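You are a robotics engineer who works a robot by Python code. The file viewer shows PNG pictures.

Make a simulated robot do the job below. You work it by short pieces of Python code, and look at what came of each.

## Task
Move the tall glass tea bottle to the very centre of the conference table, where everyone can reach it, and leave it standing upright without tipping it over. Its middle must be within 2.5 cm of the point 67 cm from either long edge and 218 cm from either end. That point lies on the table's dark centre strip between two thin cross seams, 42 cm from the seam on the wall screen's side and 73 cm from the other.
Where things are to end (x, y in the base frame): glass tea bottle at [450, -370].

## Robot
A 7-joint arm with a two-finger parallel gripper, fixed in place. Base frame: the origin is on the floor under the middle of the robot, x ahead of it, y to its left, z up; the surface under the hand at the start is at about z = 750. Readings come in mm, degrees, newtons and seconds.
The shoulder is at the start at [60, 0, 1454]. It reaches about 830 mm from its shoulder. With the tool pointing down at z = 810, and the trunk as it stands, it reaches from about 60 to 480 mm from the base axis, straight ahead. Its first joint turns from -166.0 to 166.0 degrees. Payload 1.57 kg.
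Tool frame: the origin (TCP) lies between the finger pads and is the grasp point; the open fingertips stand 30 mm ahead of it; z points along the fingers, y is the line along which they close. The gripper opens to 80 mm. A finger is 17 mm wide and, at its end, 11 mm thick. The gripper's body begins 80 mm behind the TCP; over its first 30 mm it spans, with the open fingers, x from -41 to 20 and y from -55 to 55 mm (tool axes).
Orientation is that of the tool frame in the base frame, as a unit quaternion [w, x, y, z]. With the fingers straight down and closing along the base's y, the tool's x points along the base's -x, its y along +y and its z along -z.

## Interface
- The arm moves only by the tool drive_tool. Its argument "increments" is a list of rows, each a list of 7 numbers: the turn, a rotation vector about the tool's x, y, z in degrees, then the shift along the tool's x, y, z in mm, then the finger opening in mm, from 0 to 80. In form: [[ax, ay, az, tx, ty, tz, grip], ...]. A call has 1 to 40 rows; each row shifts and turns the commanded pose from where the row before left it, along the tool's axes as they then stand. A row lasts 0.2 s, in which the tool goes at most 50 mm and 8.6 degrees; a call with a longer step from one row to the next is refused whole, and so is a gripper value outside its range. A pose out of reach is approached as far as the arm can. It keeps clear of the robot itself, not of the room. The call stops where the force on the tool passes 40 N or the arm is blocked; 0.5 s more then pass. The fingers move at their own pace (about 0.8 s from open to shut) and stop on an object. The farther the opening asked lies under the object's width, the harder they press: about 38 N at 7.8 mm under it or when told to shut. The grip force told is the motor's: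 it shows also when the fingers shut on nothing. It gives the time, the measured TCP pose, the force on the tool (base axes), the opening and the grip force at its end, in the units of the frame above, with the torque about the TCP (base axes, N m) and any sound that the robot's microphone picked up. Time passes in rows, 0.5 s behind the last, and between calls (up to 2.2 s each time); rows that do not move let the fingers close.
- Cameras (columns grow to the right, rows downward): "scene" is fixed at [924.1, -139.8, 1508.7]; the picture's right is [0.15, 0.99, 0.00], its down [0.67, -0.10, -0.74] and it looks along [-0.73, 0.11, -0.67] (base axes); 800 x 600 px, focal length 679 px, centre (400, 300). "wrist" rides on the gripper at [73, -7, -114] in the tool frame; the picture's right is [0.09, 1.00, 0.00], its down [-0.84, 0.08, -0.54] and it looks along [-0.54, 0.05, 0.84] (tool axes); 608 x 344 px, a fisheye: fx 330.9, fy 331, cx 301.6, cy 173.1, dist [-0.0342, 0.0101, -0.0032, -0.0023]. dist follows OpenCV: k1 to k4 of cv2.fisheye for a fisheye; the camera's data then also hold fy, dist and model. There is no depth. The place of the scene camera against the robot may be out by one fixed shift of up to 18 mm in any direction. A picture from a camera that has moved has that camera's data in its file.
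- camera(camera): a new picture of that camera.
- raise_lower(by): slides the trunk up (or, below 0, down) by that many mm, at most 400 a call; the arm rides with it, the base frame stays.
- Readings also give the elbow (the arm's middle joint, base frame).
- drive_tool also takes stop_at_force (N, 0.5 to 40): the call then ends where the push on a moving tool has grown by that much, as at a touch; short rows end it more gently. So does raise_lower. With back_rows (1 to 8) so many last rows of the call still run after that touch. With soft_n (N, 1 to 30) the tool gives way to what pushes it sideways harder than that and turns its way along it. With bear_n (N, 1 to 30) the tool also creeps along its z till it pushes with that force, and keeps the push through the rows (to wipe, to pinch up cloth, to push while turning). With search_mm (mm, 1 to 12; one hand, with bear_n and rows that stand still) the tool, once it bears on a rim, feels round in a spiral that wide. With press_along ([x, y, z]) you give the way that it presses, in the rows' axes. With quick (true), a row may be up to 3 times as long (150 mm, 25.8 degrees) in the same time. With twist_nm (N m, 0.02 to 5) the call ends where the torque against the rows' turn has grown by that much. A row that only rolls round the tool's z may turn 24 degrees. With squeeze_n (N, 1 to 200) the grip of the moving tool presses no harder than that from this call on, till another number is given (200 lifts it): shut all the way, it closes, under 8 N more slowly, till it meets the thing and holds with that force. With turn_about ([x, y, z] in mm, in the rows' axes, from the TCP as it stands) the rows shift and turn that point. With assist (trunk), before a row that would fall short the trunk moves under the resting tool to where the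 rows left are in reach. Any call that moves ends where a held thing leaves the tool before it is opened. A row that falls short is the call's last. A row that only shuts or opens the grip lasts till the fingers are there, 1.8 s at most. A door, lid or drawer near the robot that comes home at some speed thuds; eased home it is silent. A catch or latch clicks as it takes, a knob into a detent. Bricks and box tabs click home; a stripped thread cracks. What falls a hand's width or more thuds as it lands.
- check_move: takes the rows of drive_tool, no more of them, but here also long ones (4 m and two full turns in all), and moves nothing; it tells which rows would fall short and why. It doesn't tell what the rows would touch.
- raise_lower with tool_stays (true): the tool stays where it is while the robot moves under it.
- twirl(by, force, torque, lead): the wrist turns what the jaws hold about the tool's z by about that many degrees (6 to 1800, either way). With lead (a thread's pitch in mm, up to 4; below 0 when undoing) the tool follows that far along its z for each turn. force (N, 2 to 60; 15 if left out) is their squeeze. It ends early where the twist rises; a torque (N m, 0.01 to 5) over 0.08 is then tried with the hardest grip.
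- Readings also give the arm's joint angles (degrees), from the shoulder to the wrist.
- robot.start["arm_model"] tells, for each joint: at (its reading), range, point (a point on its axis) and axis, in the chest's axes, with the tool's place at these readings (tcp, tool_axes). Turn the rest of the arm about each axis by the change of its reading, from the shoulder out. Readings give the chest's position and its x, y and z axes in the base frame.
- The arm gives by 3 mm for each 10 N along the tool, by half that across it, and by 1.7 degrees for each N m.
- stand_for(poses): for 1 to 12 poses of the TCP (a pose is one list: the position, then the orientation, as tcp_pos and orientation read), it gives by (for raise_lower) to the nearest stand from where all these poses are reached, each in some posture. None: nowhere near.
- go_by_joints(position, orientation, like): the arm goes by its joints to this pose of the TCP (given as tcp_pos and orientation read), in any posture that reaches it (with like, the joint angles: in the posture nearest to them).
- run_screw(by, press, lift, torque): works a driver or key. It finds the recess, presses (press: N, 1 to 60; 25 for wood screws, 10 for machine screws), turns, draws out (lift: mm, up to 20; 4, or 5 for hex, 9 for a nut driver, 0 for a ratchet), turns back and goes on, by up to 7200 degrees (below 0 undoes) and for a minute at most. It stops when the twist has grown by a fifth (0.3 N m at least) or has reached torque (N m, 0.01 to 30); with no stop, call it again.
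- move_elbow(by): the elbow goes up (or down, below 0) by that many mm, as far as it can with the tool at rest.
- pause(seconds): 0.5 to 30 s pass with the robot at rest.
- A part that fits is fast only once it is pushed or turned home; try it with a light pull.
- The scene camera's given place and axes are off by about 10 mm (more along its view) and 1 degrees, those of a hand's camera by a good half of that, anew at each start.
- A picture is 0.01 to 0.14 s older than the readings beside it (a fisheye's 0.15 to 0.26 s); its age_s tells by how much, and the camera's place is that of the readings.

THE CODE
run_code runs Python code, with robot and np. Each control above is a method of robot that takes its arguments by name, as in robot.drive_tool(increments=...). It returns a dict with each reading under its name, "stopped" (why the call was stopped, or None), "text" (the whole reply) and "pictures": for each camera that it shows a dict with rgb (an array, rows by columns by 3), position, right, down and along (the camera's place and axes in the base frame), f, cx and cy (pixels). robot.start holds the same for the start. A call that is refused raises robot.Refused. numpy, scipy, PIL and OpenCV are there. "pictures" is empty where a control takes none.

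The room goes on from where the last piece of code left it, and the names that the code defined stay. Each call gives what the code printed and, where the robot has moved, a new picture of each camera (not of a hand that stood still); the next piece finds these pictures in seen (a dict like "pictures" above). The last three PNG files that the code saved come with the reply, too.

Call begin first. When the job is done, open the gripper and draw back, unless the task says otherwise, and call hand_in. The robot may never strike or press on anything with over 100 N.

Request:
begin()

```text
The code runs in /workdir/runs/start0.
time: 0.0
tcp_pos: [416.3, 187.6, 1049.8]
orientation: [0.0, 0.0, 1.0, 0.0]
contact_force: [0.5, 0.2, -0.8]
torque: [-0.01, 0.01, -0.01]
grip_width: 80.0
gripper_force: 0.0
joint angles: [-41.4, 17.9, 16.7, 97.4, -5.5, -114.4, 23.1]
elbow: [153.9, 71.2, 1174.3]
trunk travel left (down, up): [-829.0, 161.0]
chest position: [0.4, -0.7, 1455.1]
chest axes: [[1.0, 0.0002, 0.0], [-0.0002, 1.0, 0.0], [0.0, 0.0, 1.0]]
at 0 s; pictures: scene, wrist
```

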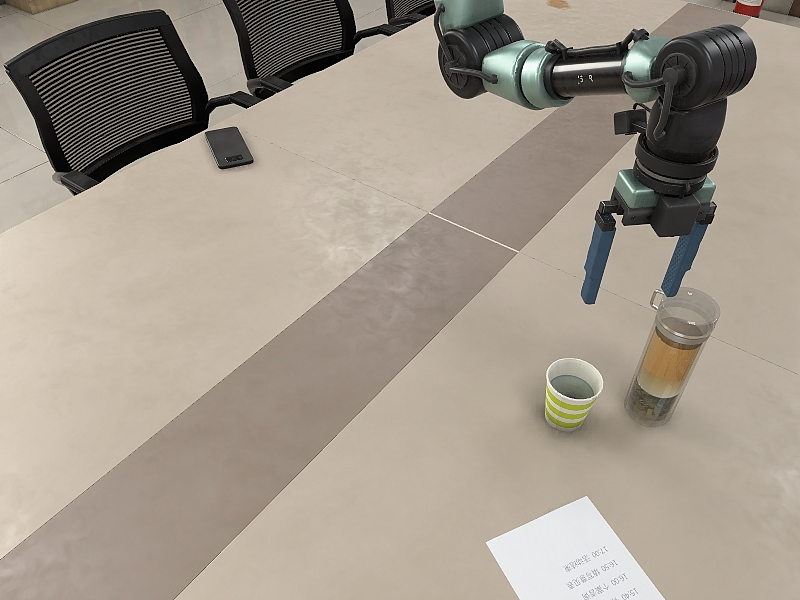

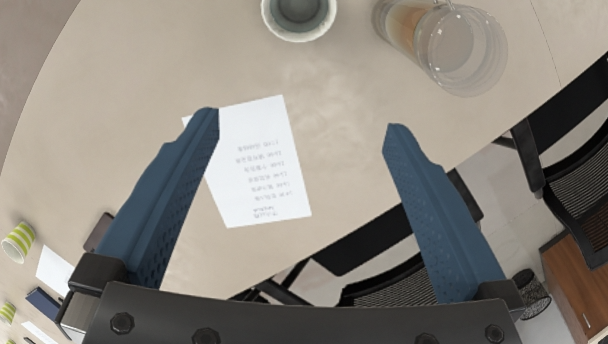

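```python
import numpy as np, cv2
from PIL import Image
S=robot.start
print(S.keys())
for k,v in S.items():
    if k not in('pictures',): print(k, v)
for c,p in S['pictures'].items():
    print(c,{k:(v if k!='rgb' else v.shape) for k,v in p.items()})
def ray(p,u,v):
    if 'dist' in p and p.get('dist') is not None:
        K=np.array([[p['f'],0,p['cx']],[0,p.get('fy',p['f']),p['cy']],[0,0,1.]])
        xy=cv2.fisheye.undistortPoints(np.array([[[u,v]]],float),K,np.array(p['dist'],float))[0,0]
    else:
        xy=[(u-p['cx'])/p['f'],(v-p['cy'])/p['f']]
    d=np.array(p['right'])*xy[0]+np.array(p['down'])*xy[1]+np.array(p['along'])
    return np.array(p['position'],float),d/np.linalg.norm(d)
def onz(p,u,v,z=750):
    o,d=ray(p,u,v); return o+d*(z-o[2])/d[2]
sc=S['pictures']['scene']; wr=S['pictures']['wrist']
for n,uv in dict(bottle=(648,410),cup=(565,420),seamL=(430,212),seamR=(518,251),phone=(230,148),s1=(0,558),s2=(175,600),paper=(587,497)).items():
    print(n,onz(sc,*uv))
Image.fromarray(sc['rgb']).crop((500,240,780,460)).resize((1120,880),Image.LANCZOS).save('a.png')
Image.fromarray(wr['rgb']).resize((1216,688),Image.LANCZOS).save('b.png')
```

```text
dict_keys(['stopped', 'text', 'time', 'tcp_pos', 'orientation', 'contact_force', 'torque', 'grip_width', 'gripper_force', 'joint angles', 'elbow', 'trunk travel left (down, up)', 'chest position', 'chest axes', 'pictures', 'arm_model'])
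stopped None
text time: 0.0
tcp_pos: [416.3, 187.6, 1049.8]
orientation: [0.0, 0.0, 1.0, 0.0]
contact_force: [0.5, 0.2, -0.8]
torque: [-0.01, 0.01, -0.01]
grip_width: 80.0
gripper_force: 0.0
joint angles: [-41.4, 17.9, 16.7, 97.4, -5.5, -114.4, 23.1]
elbow: [153.9, 71.2, 1174.3]
trunk travel left (down, up): [-829.0, 161.0]
chest position: [0.4, -0.7, 1455.1]
chest axes: [[1.0, 0.0002, 0.0], [-0.0002, 1.0, 0.0], [0.0, 0.0, 1.0]]
time 0.0
tcp_pos [416.3, 187.6, 1049.8]
orientation [0.0, 0.0, 1.0, 0.0]
contact_force [0.5, 0.2, -0.8]
torque [-0.01, 0.01, -0.01]
grip_width 80.0
gripper_force 0.0
joint angles [-41.4, 17.9, 16.7, 97.4, -5.5, -114.4, 23.1]
elbow [153.9, 71.2, 1174.3]
trunk travel left (down, up) [-829.0, 161.0]
chest position [0.4, -0.7, 1455.1]
chest axes [[1.0, 0.0002, 0.0], [-0.0002, 1.0, 0.0], [0.0, 0.0, 1.0]]
arm_model {'at': [-41.36, 17.89, 16.67, 97.35, -5.55, -114.44, 23.14], 'range': [[-164.0, 164.0], [-66.0, 124.0], [-147.0, 147.0], [2.0, 147.0], [-164.0, 164.0], [-115.0, 115.0], [-172.0, 172.0]], 'point': [[60.0, 0.0, 90.0], [60.0, 0.0, 0.0], [80.8, 18.3, -85.6], [155.6, 72.6, -276.6], [246.3, 114.6, -264.3], [417.0, 187.6, -179.9], [417.0, 187.6, -249.9]], 'axis': [[0.0, 0.0, -1.0], [0.6607, -0.7506, 0.0], [0.2306, 0.203, -0.9516], [0.4281, -0.8994, -0.0881], [0.8371, 0.3579, 0.4137], [0.3932, -0.9195, -0.0001], [0.0, 0.0001, -1.0]], 'slides': [False, False, False, False, False, False, False], 'tcp': [417.0, 187.6, -404.9], 'tool_axes': [[-1.0, -0.0002, 0.0], [-0.0002, 1.0, 0.0001], [0.0, 0.0001, -1.0]]}
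scene {'position': array([ 924.1, -139.8, 1508.7]), 'right': array([0.1499, 0.9887, 0.    ]), 'down': array([ 0.6665, -0.1011, -0.7386]), 'along': array([-0.7303,  0.1107, -0.6741]), 'f': 679.4, 'cx': 400.0, 'cy': 300.0, 'age_s': 0.098, 'rgb': (600, 800, 3)}
wrist {'position': array([ 343.1,  181.4, 1163.6]), 'right': array([-9.390e-02,  9.956e-01,  7.000e-04]), 'down': array([0.836 , 0.0784, 0.5432]), 'along': array([ 0.5408,  0.0516, -0.8396]), 'f': 330.9, 'cx': 301.6, 'cy': 173.1, 'fy': 331.0, 'dist': array([-0.0342,  0.0101, -0.0032, -0.0023]), 'model': 'fisheye', 'age_s': 0.217, 'rgb': (344, 608, 3)}
bottle [381.4515151  295.36797089 750.        ]
cup [380.76587674 174.18277443 750.        ]
seamL [-138.34909468   79.83924586  750.        ]
seamR [  4.69222193 214.24875419 750.        ]
phone [-443.02467607 -309.88433652  750.        ]
s1 [ 474.67848076 -544.98394946  750.        ]
s2 [ 555.73415612 -338.05720477  750.        ]
paper [500.63494175 162.15211436 750.        ]
at 0 s; pictures: a.png, b.png
```

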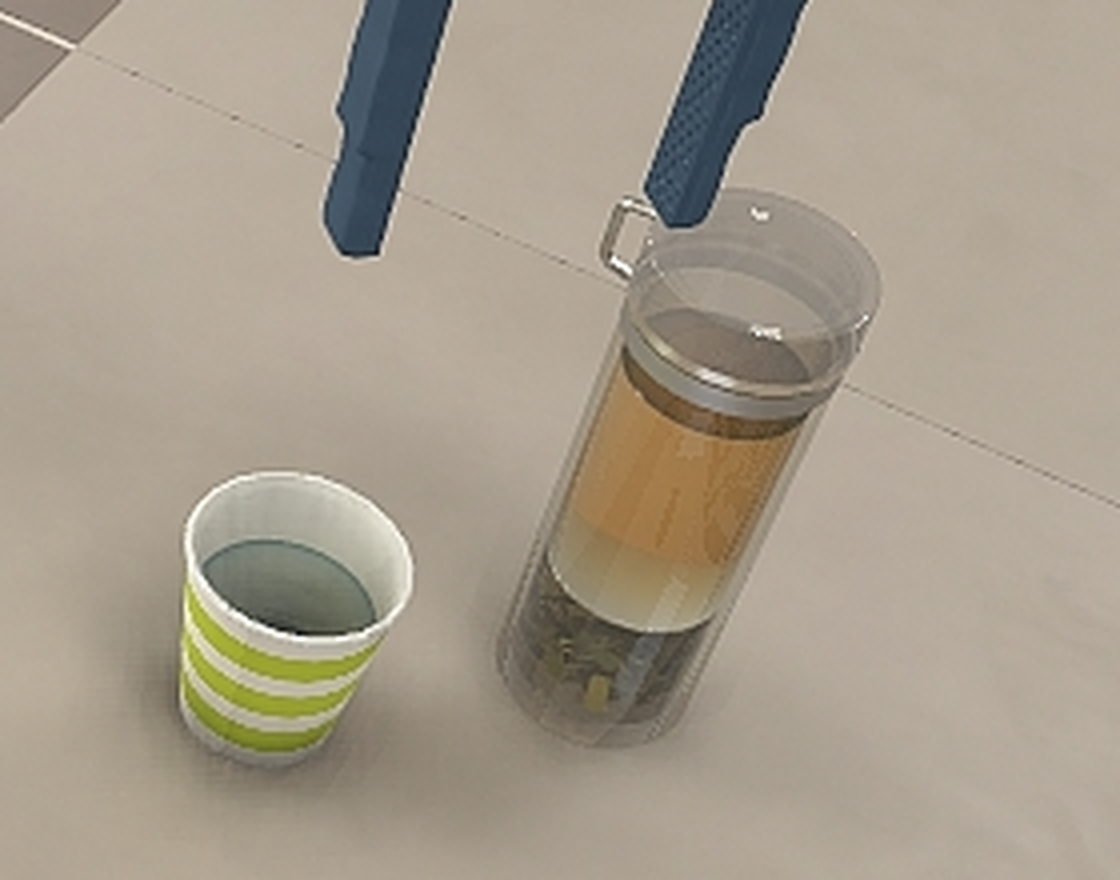

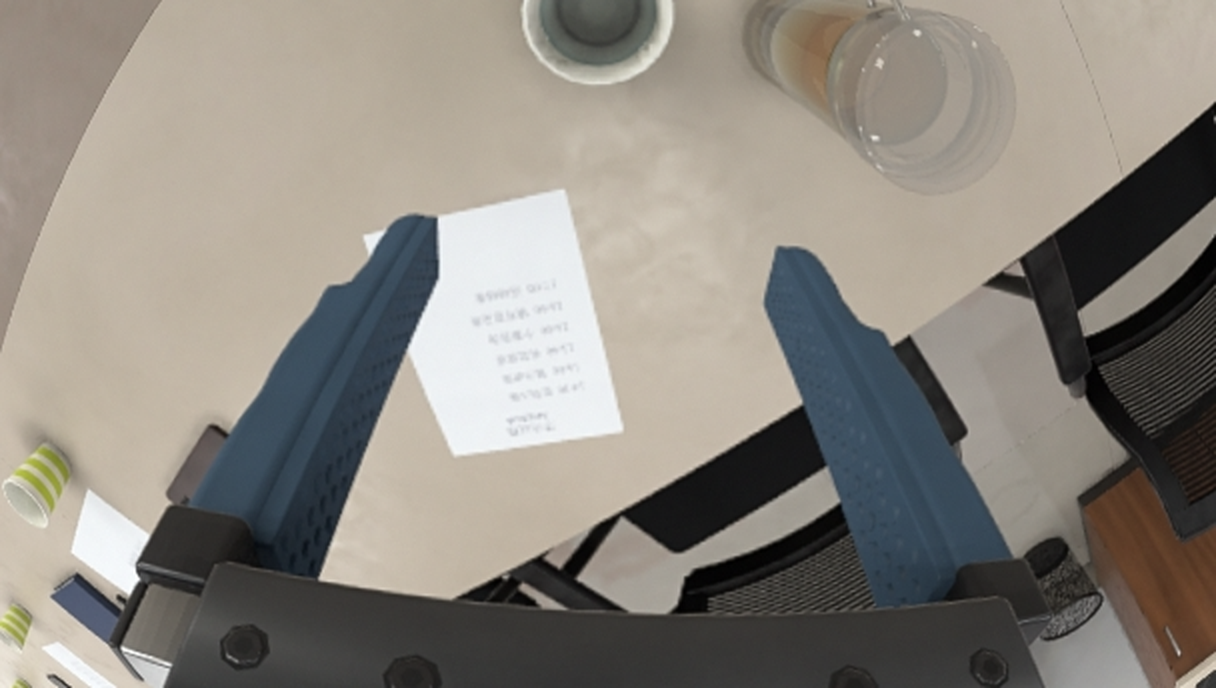

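```python
def tri(rays):
    A=np.zeros((3,3));b=np.zeros(3)
    for o,d in rays:
        M=np.eye(3)-np.outer(d,d);A+=M;b+=M@o
    x=np.linalg.solve(A,b)
    return x,[np.linalg.norm(np.cross(x-o,d)) for o,d in rays]
def proj(p,X):
    X=np.atleast_2d(X)-np.array(p['position'])
    c=np.stack([X@np.array(p[k]) for k in('right','down','along')],1)
    if p.get('dist') is not None:
        r=np.hypot(c[:,0],c[:,1]);th=np.arctan2(r,c[:,2]);k=p['dist']
        td=th*(1+k[0]*th**2+k[1]*th**4+k[2]*th**6+k[3]*th**8)
        return np.stack([p['cx']+p['f']*td*c[:,0]/r,p['cy']+p['fy']*td*c[:,1]/r],1)
    return np.stack([p['cx']+p['f']*c[:,0]/c[:,2],p['cy']+p['f']*c[:,1]/c[:,2]],1)
print(tri([ray(sc,689,311),ray(wr,468,50)]))
print(tri([ray(sc,574.5,378.5),ray(wr,299,3)]))
print(tri([ray(sc,587,496),ray(wr,282.5,94.5)]))
print(tri([ray(sc,486,542),ray(wr,181.5,118)]))
for z in (930,950,960): print(z,onz(sc,689,311,z),onz(wr,468,50,z), np.linalg.norm(onz(wr,430,45,z)-onz(wr,508,53,z)))
print(proj(sc,[[416.3,147.6-5,1020],[416.3,227.6+5,1020]]))
print(proj(wr,[[416.3,147.6,1020],[416.3,227.6,1020]]))
print(robot.stand_for(poses=[[380,295,900,0,0,1,0],[450,-370,900,0,0,1,0],[380,295,1050,0,0,1,0],[450,-370,1050,0,0,1,0]]))
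Image.fromarray(wr['rgb']).crop((360,0,530,110)).resize((1190,770),Image.BICUBIC).save('b.png')
```

```text
(array([368.88414973, 310.91393472, 928.56195266]), [np.float64(2.3089172615075992), np.float64(2.3089172615075135)])
(array([363.03807322, 181.48792479, 816.03065811]), [np.float64(0.7174496480831782), np.float64(0.7174496480830683)])
(array([492.94600597, 168.73711529, 737.86903658]), [np.float64(1.3193578444065044), np.float64(1.3193578444064433)])
(array([536.39369777,  24.45191608, 741.21643005]), [np.float64(0.7153448468939448), np.float64(0.7153448468939252)])
930 [370.96977487 306.95180117 930.        ] [369.23803617 312.71657637 930.        ] 72.82643512083324
950 [390.08607779 291.51196011 950.        ] [367.0001906 301.4737188 950.       ] 66.59129512761122
960 [399.64422926 283.79203958 960.        ] [365.88126782 295.85229002 960.        ] 63.47372513100027
[[588.61440914 294.38537549]
 [667.61048917 286.12388984]]
[[219.13261214 133.58876054]
 [379.24512683 146.85486152]]
{'stopped': None, 'text': 'by: -200.0', 'by': -200.0, 'pictures': {}}
at 0 s; pictures: scene, wrist, b.png
```

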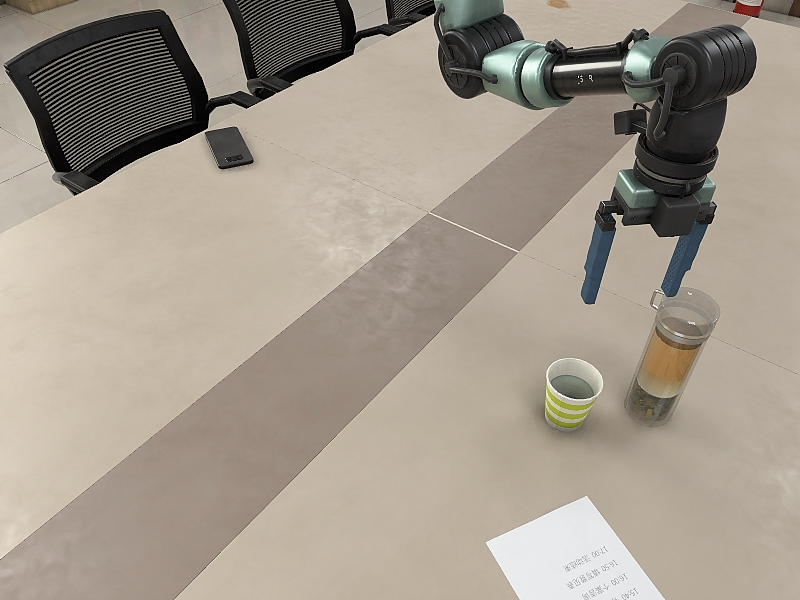

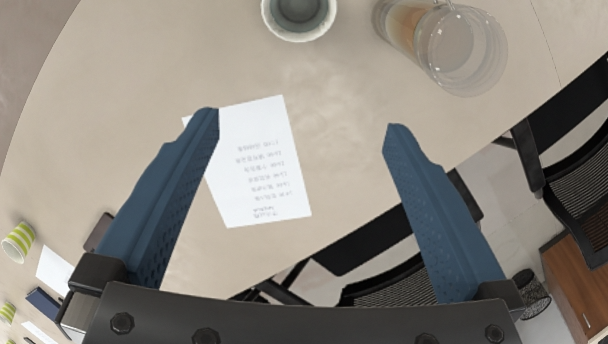

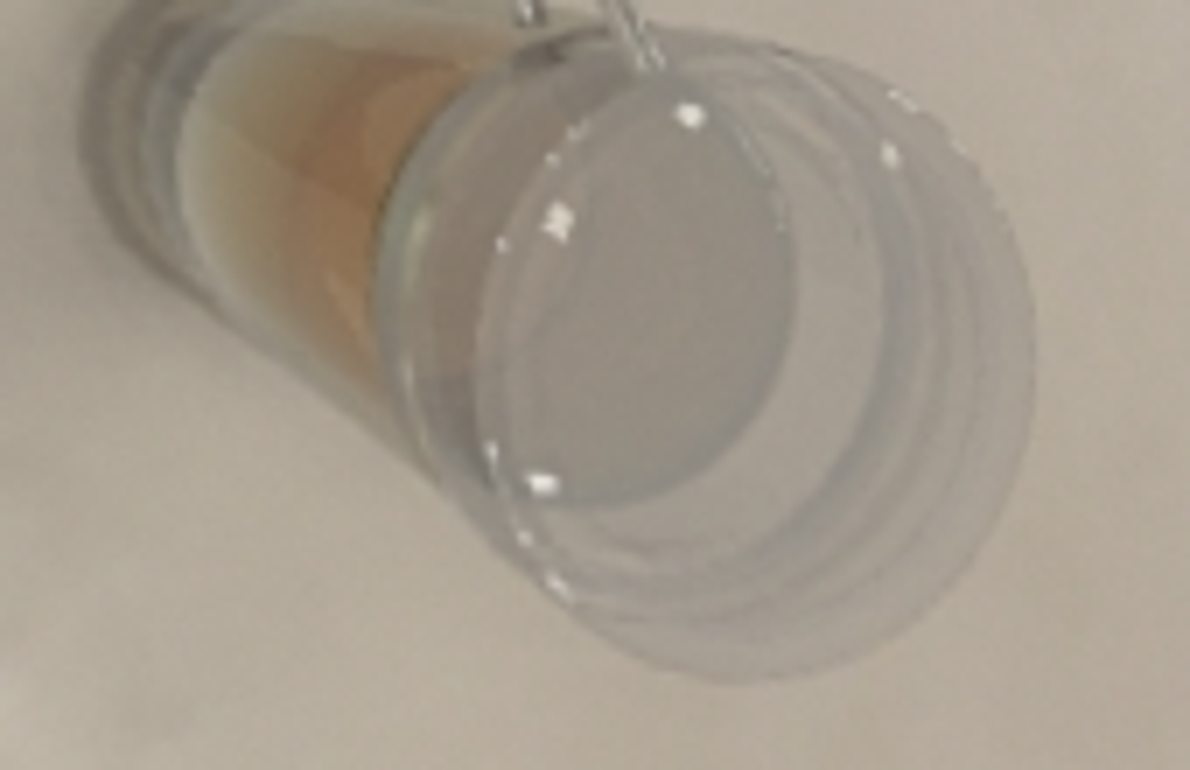

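```python
from scipy.spatial.transform import Rotation as Rot
def q2R(q): return Rot.from_quat([q[1],q[2],q[3],q[0]])
def R2q(R):
    q=R.as_quat(); return [q[3],q[0],q[1],q[2]]
R0=q2R([0,0,1,0])
def Rd(yaw=0,pitch=0): return Rot.from_euler('z',yaw,degrees=True)*Rot.from_euler('y',pitch,degrees=True)*R0
last=S
def rows_to(p0,Ra,p1,Rb,grip,step=25,astep=5,ease=True):
    p0=np.array(p0,float);p1=np.array(p1,float)
    rv=(Ra.inv()*Rb).as_rotvec()
    n=max(1,int(np.ceil(max(np.linalg.norm(p1-p0)/step,np.degrees(np.linalg.norm(rv))/astep)*(1.5 if ease else 1))))
    s=np.linspace(0,1,n+1)
    if ease: s=3*s**2-2*s**3
    rows=[]
    for i in range(n):
        Ri=Ra*Rot.from_rotvec(rv*s[i])
        rows.append([*np.degrees(rv*(s[i+1]-s[i])),*Ri.inv().apply((p1-p0)*(s[i+1]-s[i])),grip])
    return [[float(x) for x in r] for r in rows]
def show(r):
    print({k:r.get(k) for k in('stopped','time','tcp_pos','orientation','contact_force','torque','grip_width','gripper_force','joint angles','elbow','chest position')})
def go(p,R=None,grip=80,step=25,astep=5,ease=True,**kw):
    global last
    Ra=q2R(last['orientation'])
    if R is None:R=Ra
    rows=rows_to(last['tcp_pos'],Ra,p,R,grip,step,astep,ease)
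    last=robot.drive_tool(increments=rows,**kw); show(last); return last
def chk(p,R=None,grip=80):
    Ra=q2R(last['orientation'])
    if R is None:R=Ra
    r=robot.check_move(increments=rows_to(last['tcp_pos'],Ra,p,R,grip,40,8,False)); print(p,r['text'])
chk([330,300,1050],Rd(0))
chk([370,305,1030],Rd(0))
chk([370,305,890],Rd(0))
chk([370,305,1030],Rd(40))
chk([330,200,1030],Rd(40))
chk([450,-370,1030],Rd(0))
chk([450,-370,890],Rd(0))
```

```text
[330, 300, 1050] every row is in reach
[370, 305, 1030] every row is in reach
[370, 305, 890] every row is in reach
[370, 305, 1030] every row is in reach
[330, 200, 1030] every row is in reach
[450, -370, 1030] every row is in reach
[450, -370, 890] would fall short: row 15 (row 15: the arm is stretched; short by 40.0 mm and 0.0 degrees; the last pose is in reach with the trunk moved by -200.0 mm; with assist the robot looks for a place from which the rows are in reach)
at 0 s; pictures: scene, wrist
```

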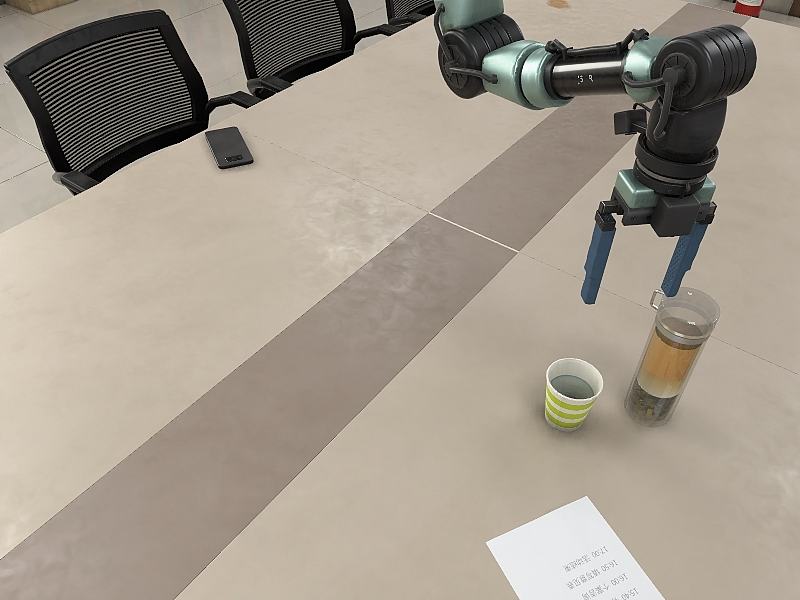

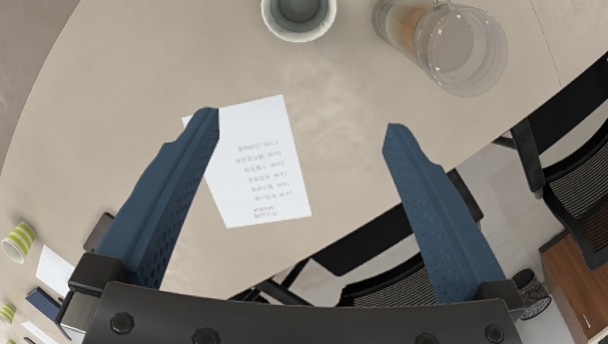

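```python
views=[dict(wr=wr,sc=sc,tcp=S['tcp_pos'],q=S['orientation'])]
def snap():
    global last
    last=robot.pause(seconds=0.6)
    w=robot.camera(camera='wrist')['pictures']['wrist']; s=robot.camera(camera='scene')['pictures']['scene']
    views.append(dict(wr=w,sc=s,tcp=last['tcp_pos'],q=last['orientation'])); print('view',len(views)-1,last['tcp_pos'],last['orientation'])
    return w,s
def up(p,name,box=None,k=2):
    im=Image.fromarray(p['rgb'])
    if box: im=im.crop(box)
    im.resize((im.width*k,im.height*k),Image.BICUBIC).save(name)
go([320,305,1050],Rd(0))
w,s=snap(); up(w,'a.png',(200,40,420,240),5); up(s,'b.png',(600,270,750,440),6)
```

```text
{'stopped': None, 'time': 2.5, 'tcp_pos': [318.8, 304.0, 1049.0], 'orientation': [0.0, 0.0, 1.0, 0.0], 'contact_force': [0.0, 0.2, 0.7], 'torque': [-0.01, -0.03, 0.0], 'grip_width': 80.0, 'gripper_force': 0.1, 'joint angles': [-57.3, 16.8, 9.3, 98.3, -2.9, -114.8, 47.2], 'elbow': [127.2, 93.0, 1175.8], 'chest position': [0.5, -0.7, 1455.1]}
view 1 [318.8, 303.5, 1049.0] [0.0, 0.0, 1.0, 0.0]
at 3 s; pictures: scene, wrist, a.png, b.png
```

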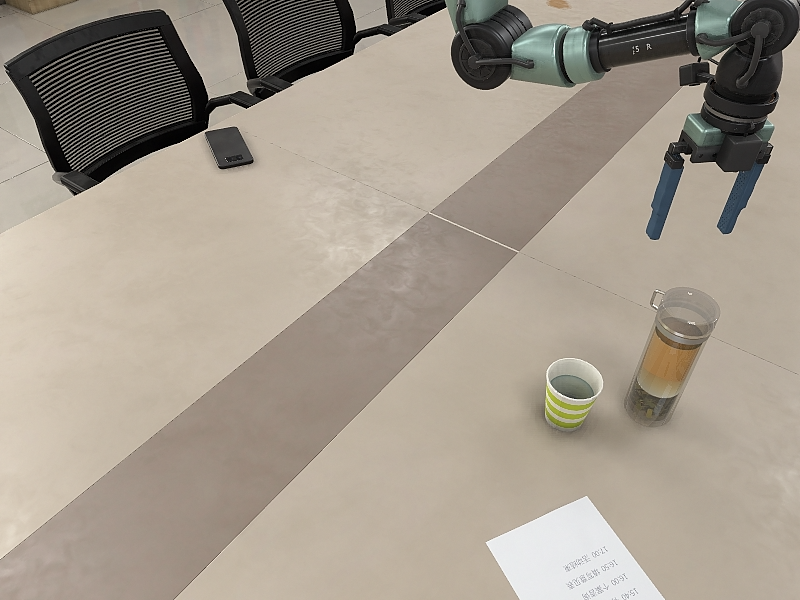

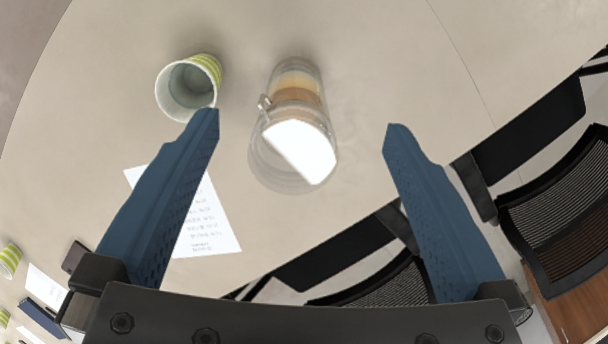

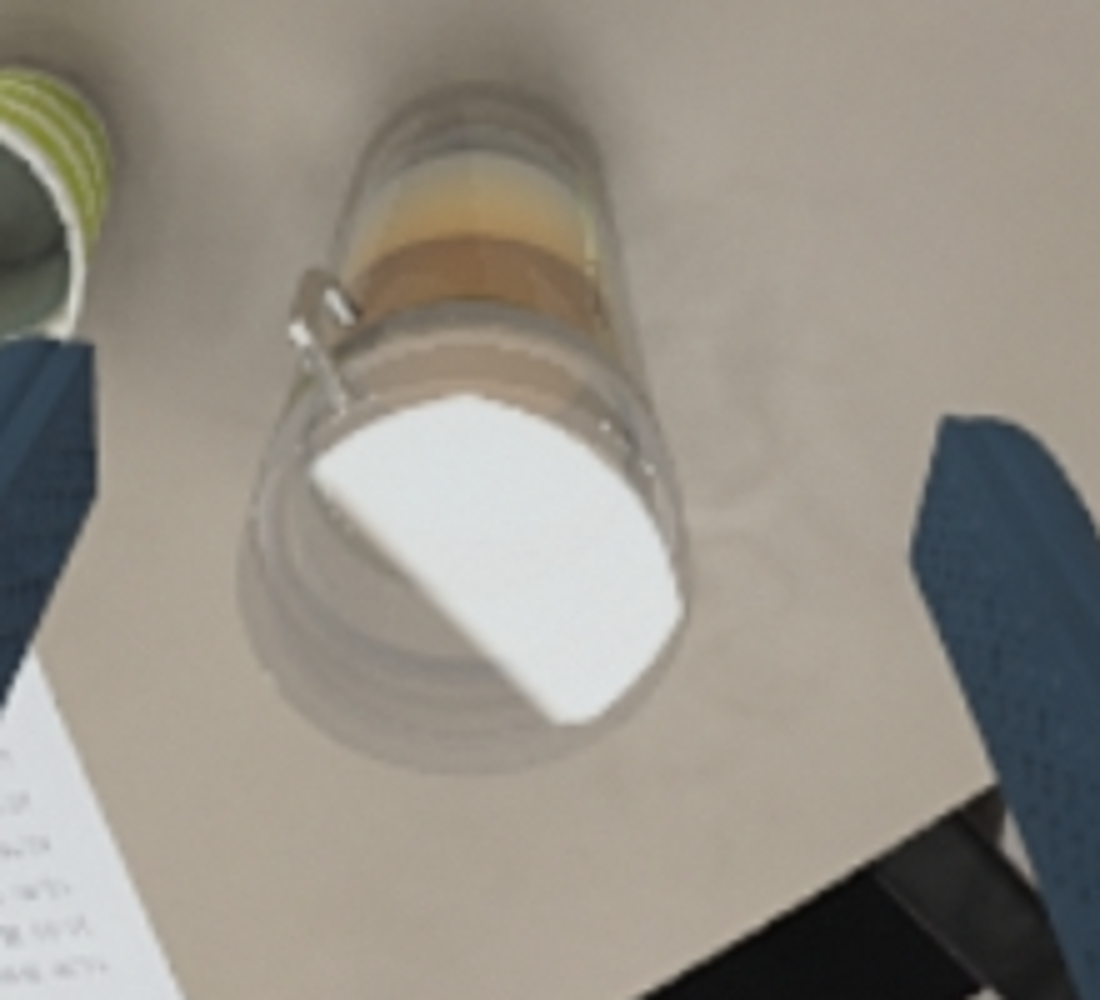

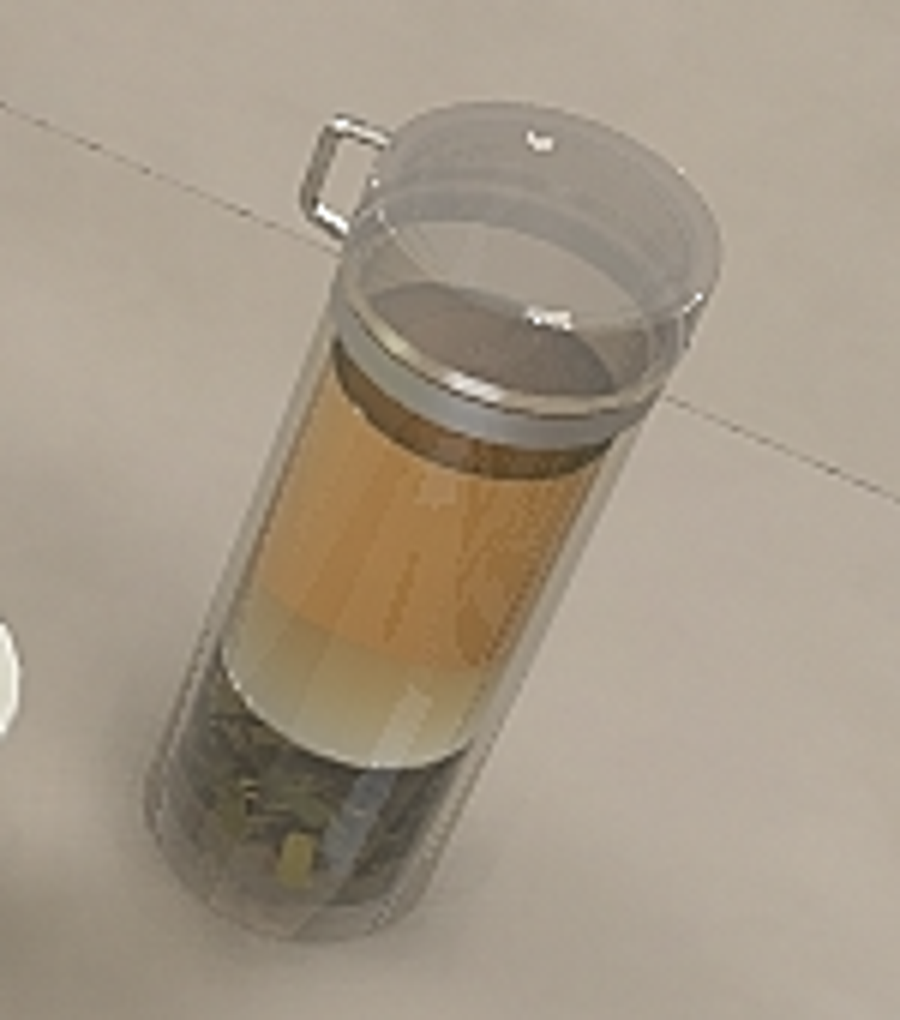

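```python
go([350,290,1020],Rd(40))
w,s=snap(); up(w,'a.png')
go([370,250,1040],Rd(90))
w,s=snap(); up(w,'b.png')
go([345,330,1030],Rd(-45))
w,s=snap(); up(w,'c.png')
```

```text
{'stopped': None, 'time': 5.9, 'tcp_pos': [351.1, 291.3, 1020.7], 'orientation': [0.002, -0.344, 0.939, 0.001], 'contact_force': [0.8, 0.4, 0.2], 'torque': [-0.03, -0.03, 0.0], 'grip_width': 80.0, 'gripper_force': 0.1, 'joint angles': [-48.5, 17.2, 4.3, 91.7, -1.3, -108.7, 3.8], 'elbow': [137.4, 87.0, 1178.2], 'chest position': [0.4, -0.7, 1455.1]}
view 2 [351.3, 291.3, 1021.0] [0.001, -0.343, 0.939, 0.001]
{'stopped': None, 'time': 9.9, 'tcp_pos': [371.0, 250.9, 1040.8], 'orientation': [-0.002, -0.707, 0.707, -0.002], 'contact_force': [-0.9, 0.3, -0.1], 'torque': [0.02, -0.02, -0.01], 'grip_width': 80.0, 'gripper_force': 0.0, 'joint angles': [-37.6, 16.0, -1.6, 97.4, 0.2, -113.5, -50.8], 'elbow': [147.4, 72.5, 1173.9], 'chest position': [0.4, -0.7, 1455.1]}
view 3 [370.9, 251.3, 1041.0] [-0.002, -0.707, 0.707, -0.002]
Traceback (most recent call last):
  File "code5", line 6, in <module>
    go([345,330,1030],Rd(-45))
    ~~^^^^^^^^^^^^^^^^^^^^^^^^
  File "code3", line 27, in go
    last=robot.drive_tool(increments=rows,**kw); show(last); return last
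Refused: the rows must be a list of 1 to 40 entries
at 11 s; pictures: scene, wrist, a.png, b.png
```

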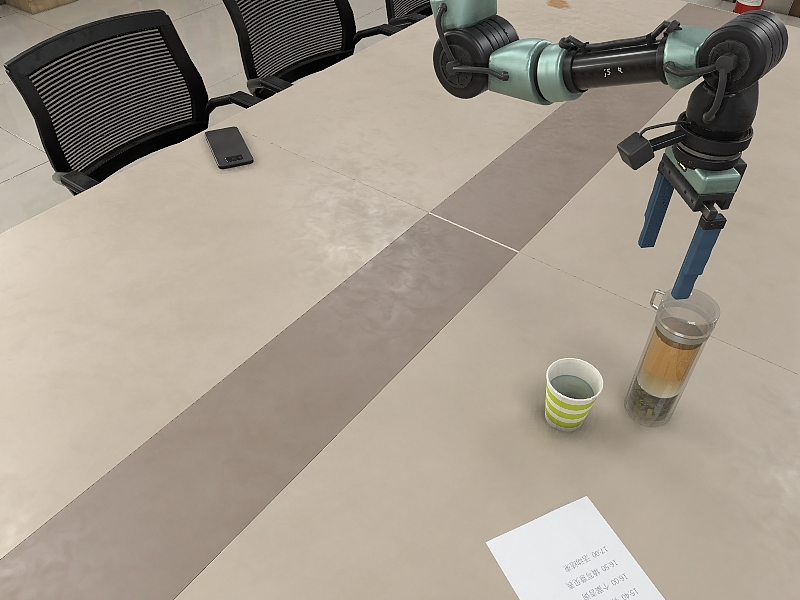

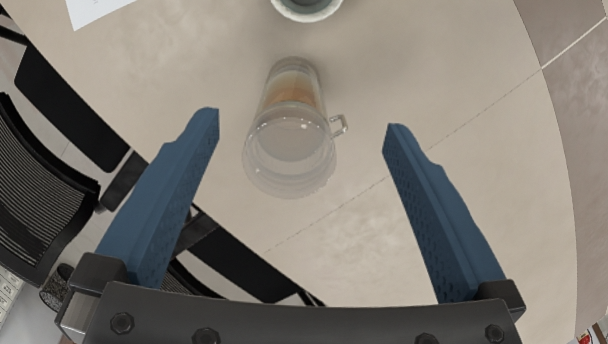

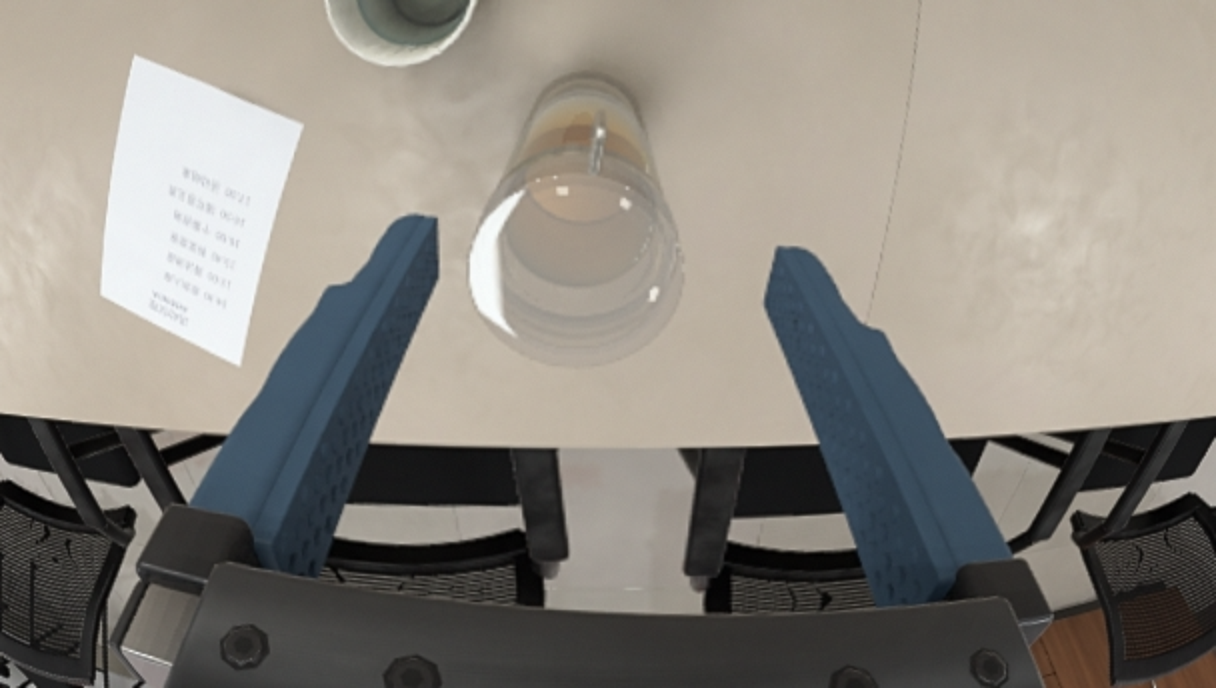

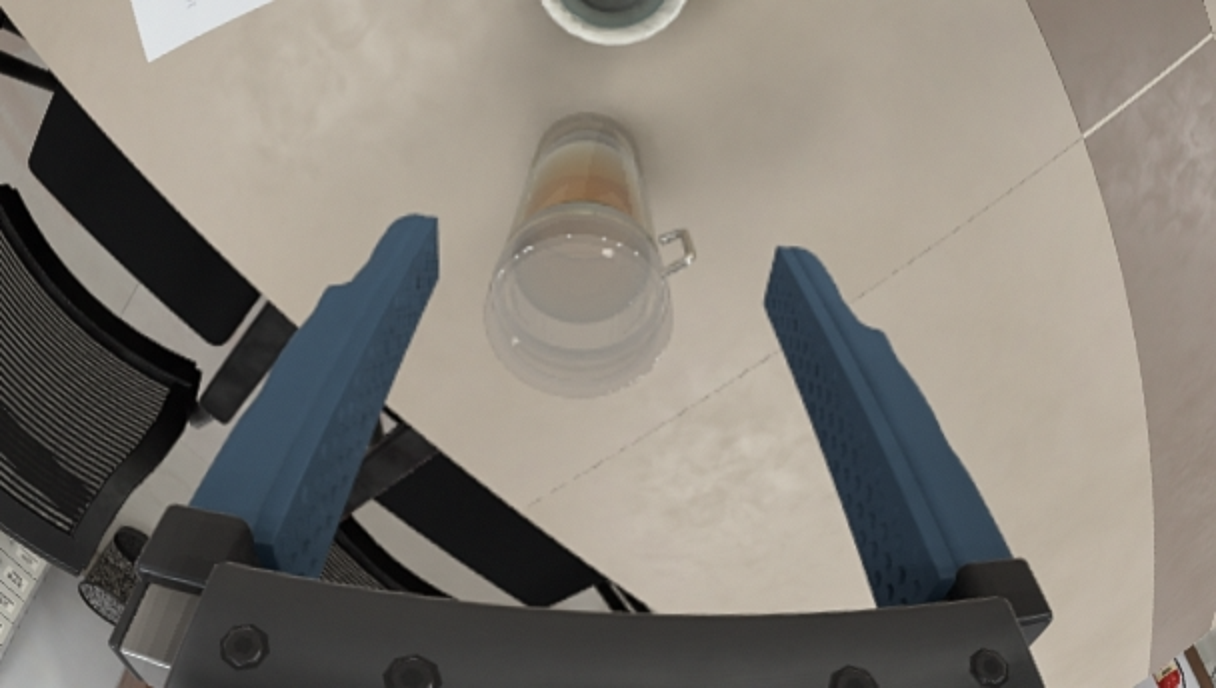

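```python
go([350,290,1040],Rd(20),astep=7)
go([335,340,1040],Rd(-45),astep=7)
w,s=snap(); up(w,'c.png')
up(views[1]['wr'],'a.png'); 
```

```text
{'stopped': None, 'time': 14.1, 'tcp_pos': [349.3, 289.2, 1039.9], 'orientation': [0.001, -0.174, 0.985, -0.001], 'contact_force': [0.2, 0.0, 0.2], 'torque': [0.01, -0.02, 0.01], 'grip_width': 80.0, 'gripper_force': 0.1, 'joint angles': [-51.7, 17.9, 8.3, 94.6, -2.8, -112.3, 22.7], 'elbow': [139.1, 90.0, 1179.4], 'chest position': [0.4, -0.7, 1454.7]}
{'stopped': None, 'time': 17.2, 'tcp_pos': [336.0, 338.9, 1037.7], 'orientation': [-0.003, 0.385, 0.923, 0.001], 'contact_force': [-0.7, -0.3, 0.2], 'torque': [0.03, 0.01, -0.01], 'grip_width': 80.0, 'gripper_force': 0.0, 'joint angles': [-62.8, 23.7, 16.1, 86.9, -6.5, -109.7, 91.1], 'elbow': [134.5, 129.6, 1192.3], 'chest position': [0.4, -0.6, 1454.7]}
view 4 [335.9, 338.8, 1037.7] [-0.003, 0.384, 0.923, 0.001]
at 18 s; pictures: scene, wrist, c.png, a.png
```

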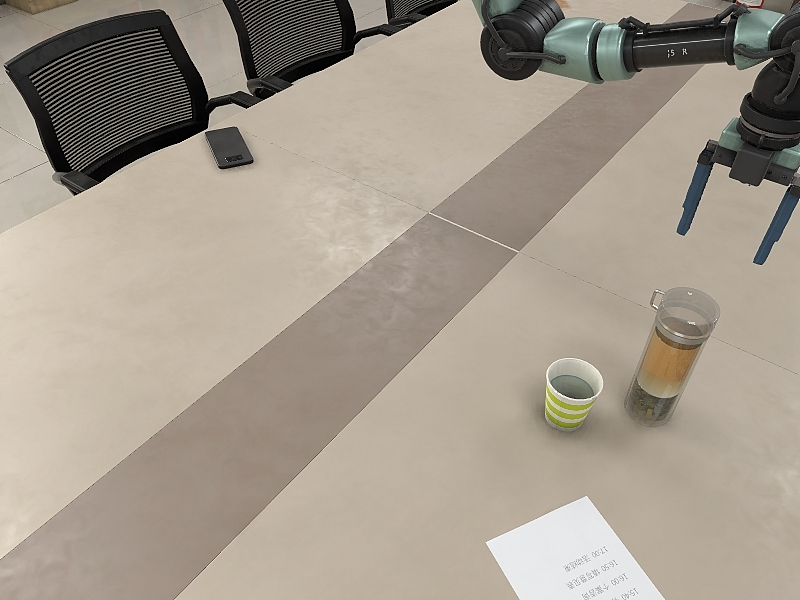

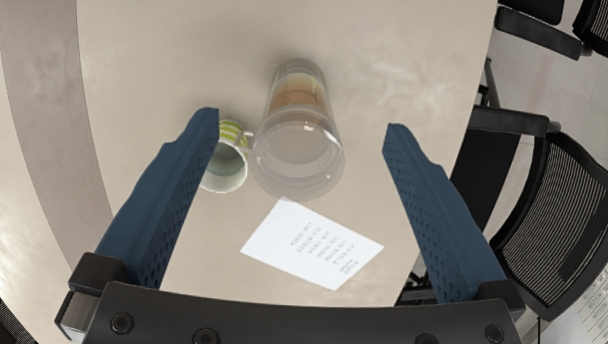

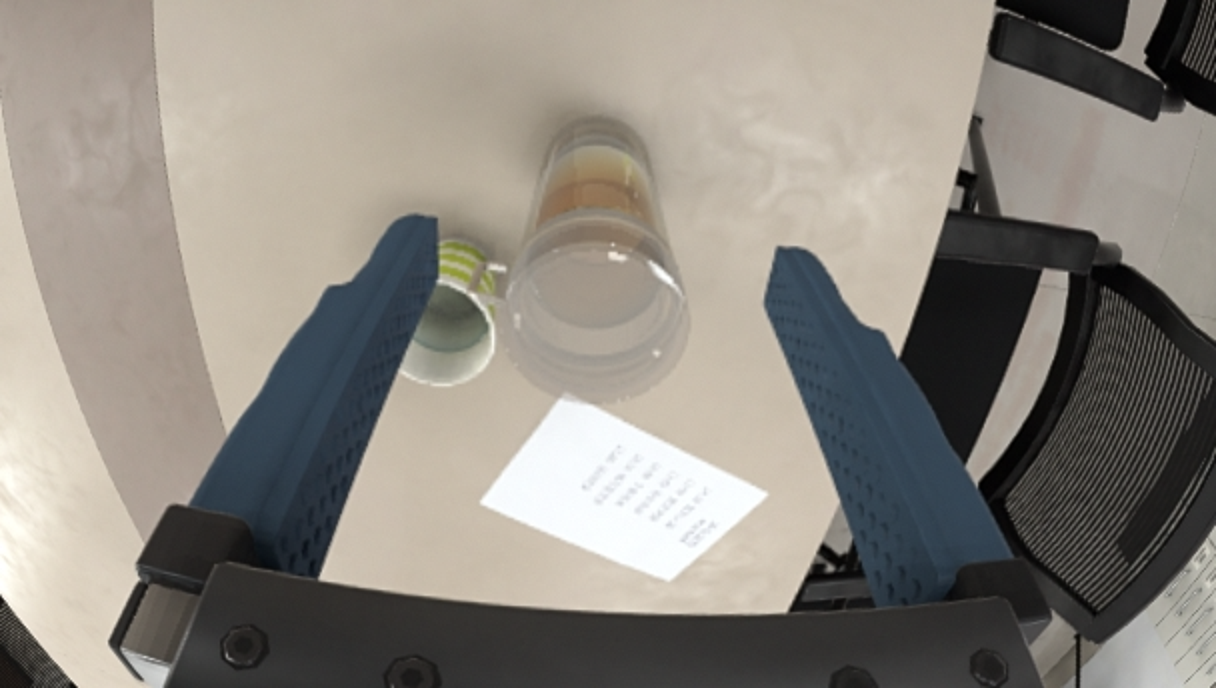

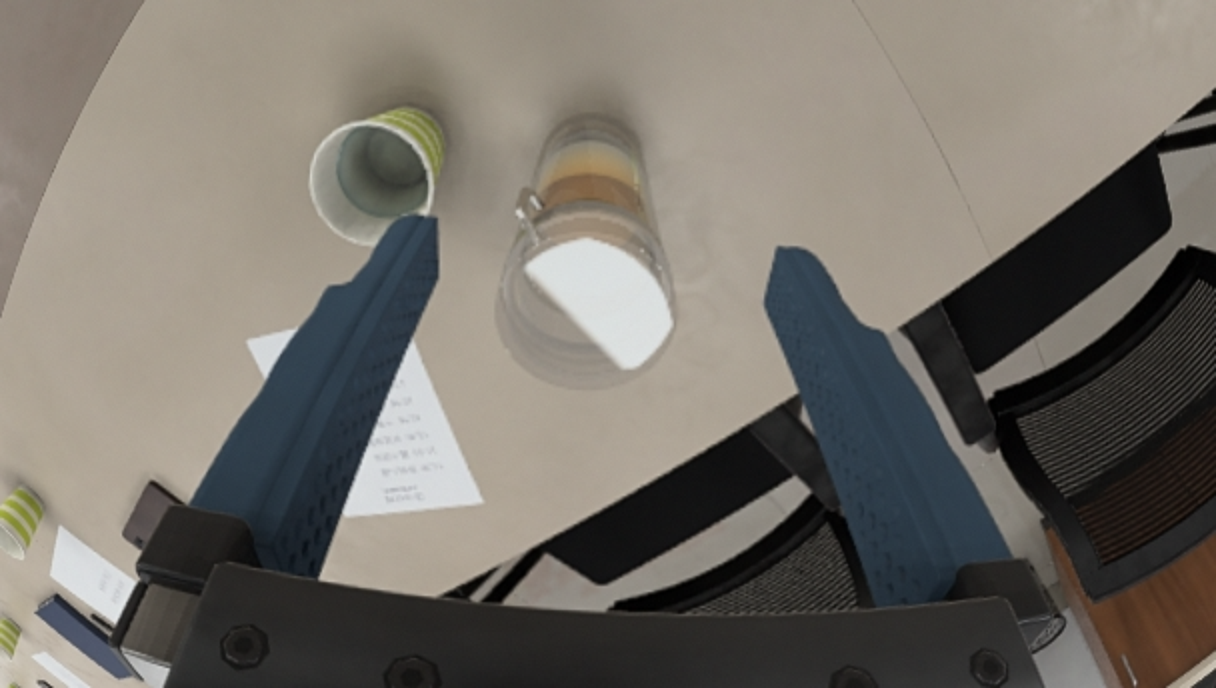

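```python
from scipy.optimize import least_squares
def adj(p,x):
    B=np.stack([p['right'],p['down'],p['along']],1)
    B2=B@Rot.from_rotvec(np.radians(x[3:6])).as_matrix()
    q=dict(p); q['position']=np.array(p['position'])+B@x[:3]; q['right'],q['down'],q['along']=B2.T; return q
h=lambda L,k=2,o=(0,0):[(u/k+o[0],v/k+o[1]) for u,v in L]
pap={0:dict(A=(565,189),B=(363,236),C=(455,457),D=(623,431)),1:dict(B=(247,340),D=(484,503)),2:dict(A=(304,125),B=(135,54),C=(100,295),D=(241,366)),3:dict(D=(149,63)),4:dict(A=(565,394),B=(481,502),C=(669,581),D=(768,493))}
top={0:h([(1036,350),(1000,210),(900,95),(750,684),(600,620),(920,610),(1010,480)],7,(360,0)),
1:h([(238,580),(270,680),(350,745),(470,775),(600,735),(670,660),(690,580)],5,(200,40)),
2:h([(468,270),(485,322),(530,357),(580,367),(640,348),(675,310),(684,265)]),
3:h([(484,315),(500,362),(540,390),(580,398),(630,385),(662,355),(674,315)]),
4:h([(503,325),(520,370),(600,404),(660,383),(691,320)])}
bot={0:h([(78,130),(100,210),(100,40)],7,(360,0)),1:h([(480,84),(400,110),(570,115)],5,(200,40)),2:h([(588,73),(545,90),(630,92)]),3:h([(588,113),(548,130),(625,128)]),4:h([(598,116),(560,132),(635,135)])}
th=np.linspace(0,2*np.pi,720)
def circ(c,r,z): return np.stack([c[0]+r*np.cos(th),c[1]+r*np.sin(th),np.full_like(th,z)],1)
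def cres(p,uv,c,r,z):
    X=onz(p,*uv,z); return (np.hypot(X[0]-c[0],X[1]-c[1])-r)*p['f']/np.linalg.norm(X-p['position'])
def res(x):
    r=[]; zt=x[6]; P=dict(zip('ABCD',x[7:15].reshape(4,2))); c=x[15:17]; zb,rt,rb=x[17:20]
    for i in range(5):
        p=adj(views[i]['wr'],x[:6])
        for k,uv in pap[i].items(): r+=list(proj(p,[*P[k],zt])[0]-np.array(uv)/2)
        r+=[cres(p,uv,c,rt,zb) for uv in top[i]]
        r+=[0.5*cres(p,uv,c,rb,zt+3) for uv in bot[i]]
    r+=list(x[:3]/5)+list(x[3:6]/0.6)+[(zt-750)/5]
    return np.array(r)
x0=np.r_[np.zeros(6),750,495,168,536,24,740,80,700,220,368,305,940,34,33]
f=least_squares(res,x0); X=f.x
np.set_printoptions(precision=2,suppress=True)
print(X, np.sqrt(np.mean(f.fun**2)), np.abs(f.fun).max())
print(np.sqrt(np.diag(np.linalg.inv(f.jac.T@f.jac)))*np.sqrt(np.mean(f.fun**2)))
p=adj(views[0]['wr'],X[:6])
for uv in h([(437,218),(439,278),(777,247),(764,303)]): print(onz(p,*uv,1020)-np.array(S['tcp_pos']))
ims=[]
for i in range(1,5):
    p=adj(views[i]['wr'],X[:6]); im=cv2.resize(p['rgb'],None,fx=3,fy=3,interpolation=cv2.INTER_CUBIC)
    for r_,z_ in((X[18],X[17]),(X[19],X[6])):
        for u,v in proj(p,circ(X[15:17],r_,z_))[::12]: cv2.circle(im,(int(u*3),int(v*3)),1,(255,0,0),-1)
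    ims.append(im[60:660,600:1200])
Image.fromarray(np.vstack([np.hstack(ims[:2]),np.hstack(ims[2:])])).save('a.png')
```

```text
[ -1.95   4.     3.97   0.1    0.24   0.3  751.58 492.84 170.63 534.71
  31.07 734.55  90.85 691.43 230.85 374.04 302.55 952.12  33.49  32.06] 0.38535392938683866 1.3849586585183722
[0.32 0.91 1.2  0.07 0.07 0.05 1.46 0.52 0.42 0.67 0.67 1.05 0.74 0.86
 0.53 0.1  0.11 1.48 0.1  0.29]
[ -8.46 -40.4  -29.8 ]
[  7.48 -40.24 -29.8 ]
[ -8.22  40.99 -29.8 ]
[  7.39  40.96 -29.8 ]
at 18 s; pictures: a.png
```

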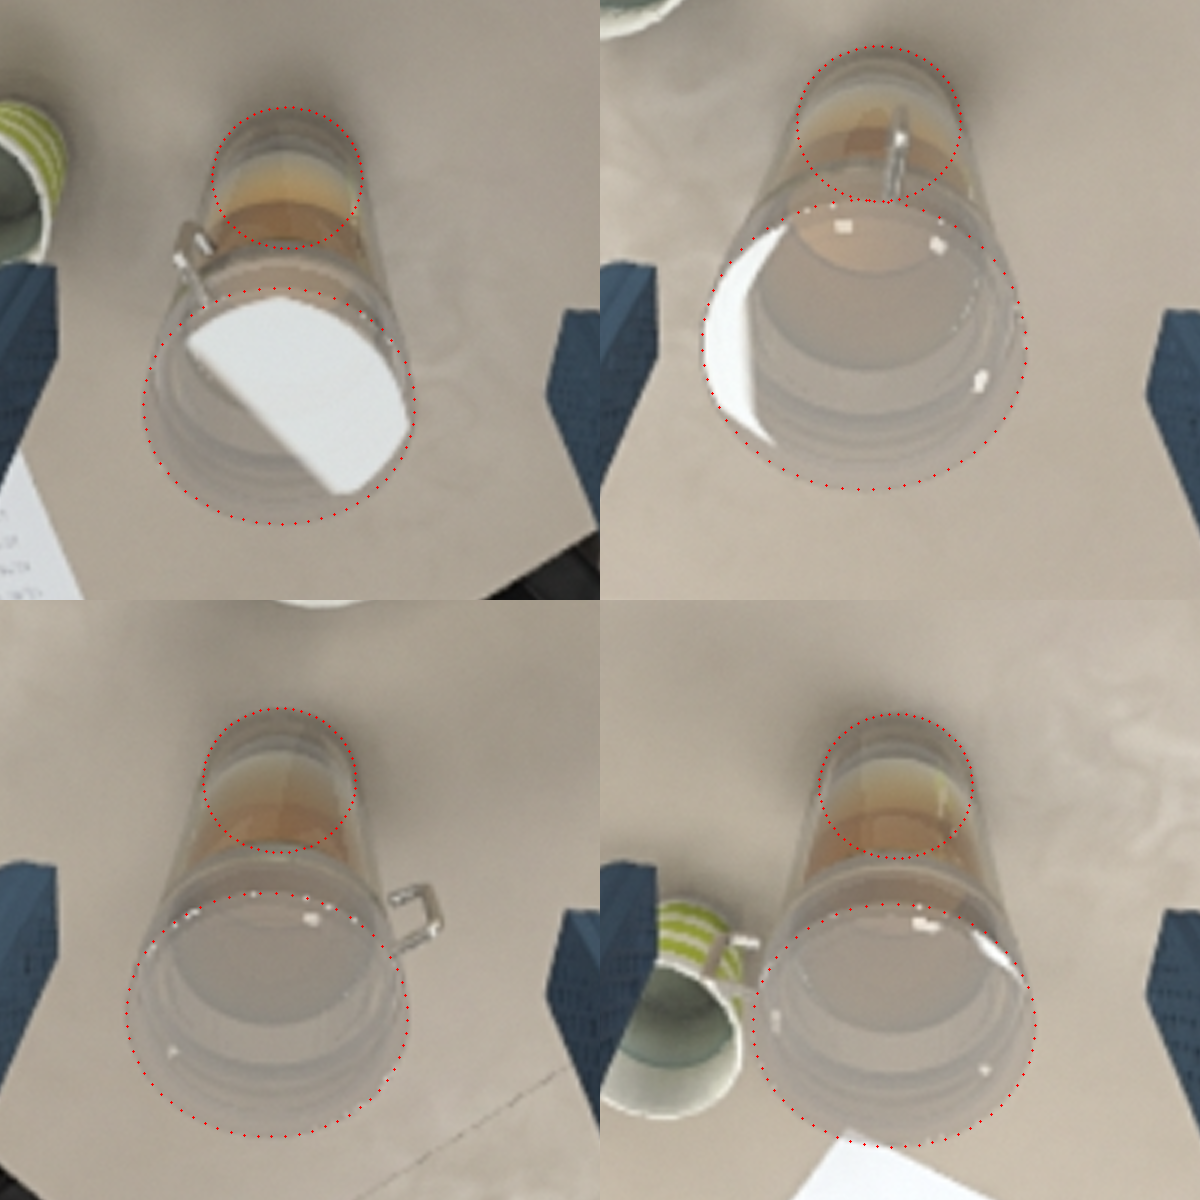

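```python
CAL=X[:6].copy(); BC=X[15:17].copy()
go([374,302.5,1035],Rd(38),astep=7)
go([374,302.5,995],Rd(38),step=15)
w,s=snap()
def overlay(w,items,name,k=2):
    p=adj(w,CAL); im=cv2.resize(p['rgb'],None,fx=k,fy=k,interpolation=cv2.INTER_CUBIC)
    for c,r_,z_ in items:
        for u,v in proj(p,circ(c,r_,z_))[::12]: cv2.circle(im,(int(u*k),int(v*k)),1,(255,0,0),-1)
    Image.fromarray(im).save(name)
overlay(w,[(BC,33.5,952),(BC,32,752)],'a.png')
Ra=q2R(last['orientation']); pts=[[374,302.5,895],[374,302.5,1030],[450,-370,1030]]
rows=[];p0=last['tcp_pos']
for p1 in pts: rows+=rows_to(p0,Ra,p1,Ra,80,45,8,False); p0=p1
print(robot.check_move(increments=rows)['text'])
```

```text
{'stopped': None, 'time': 21.7, 'tcp_pos': [373.0, 304.9, 1037.0], 'orientation': [0.001, -0.327, 0.945, 0.001], 'contact_force': [0.3, -0.4, 0.2], 'torque': [0.01, 0.0, 0.05], 'grip_width': 80.0, 'gripper_force': 0.1, 'joint angles': [-45.7, 22.8, 2.0, 86.9, -0.8, -109.6, 5.3], 'elbow': [160.8, 101.0, 1186.8], 'chest position': [0.4, -0.7, 1454.7]}
{'stopped': None, 'time': 23.1, 'tcp_pos': [374.7, 300.9, 993.5], 'orientation': [0.0, -0.326, 0.945, 0.0], 'contact_force': [-0.9, 0.1, 0.1], 'torque': [0.03, 0.0, 0.01], 'grip_width': 80.0, 'gripper_force': 0.0, 'joint angles': [-45.1, 20.9, 1.9, 81.4, -0.7, -102.3, 5.1], 'elbow': [154.9, 96.0, 1182.0], 'chest position': [0.4, -0.6, 1454.7]}
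view 5 [374.8, 301.2, 994.0] [0.001, -0.326, 0.945, 0.0]
every row is in reach
at 24 s; pictures: scene, wrist, a.png
```

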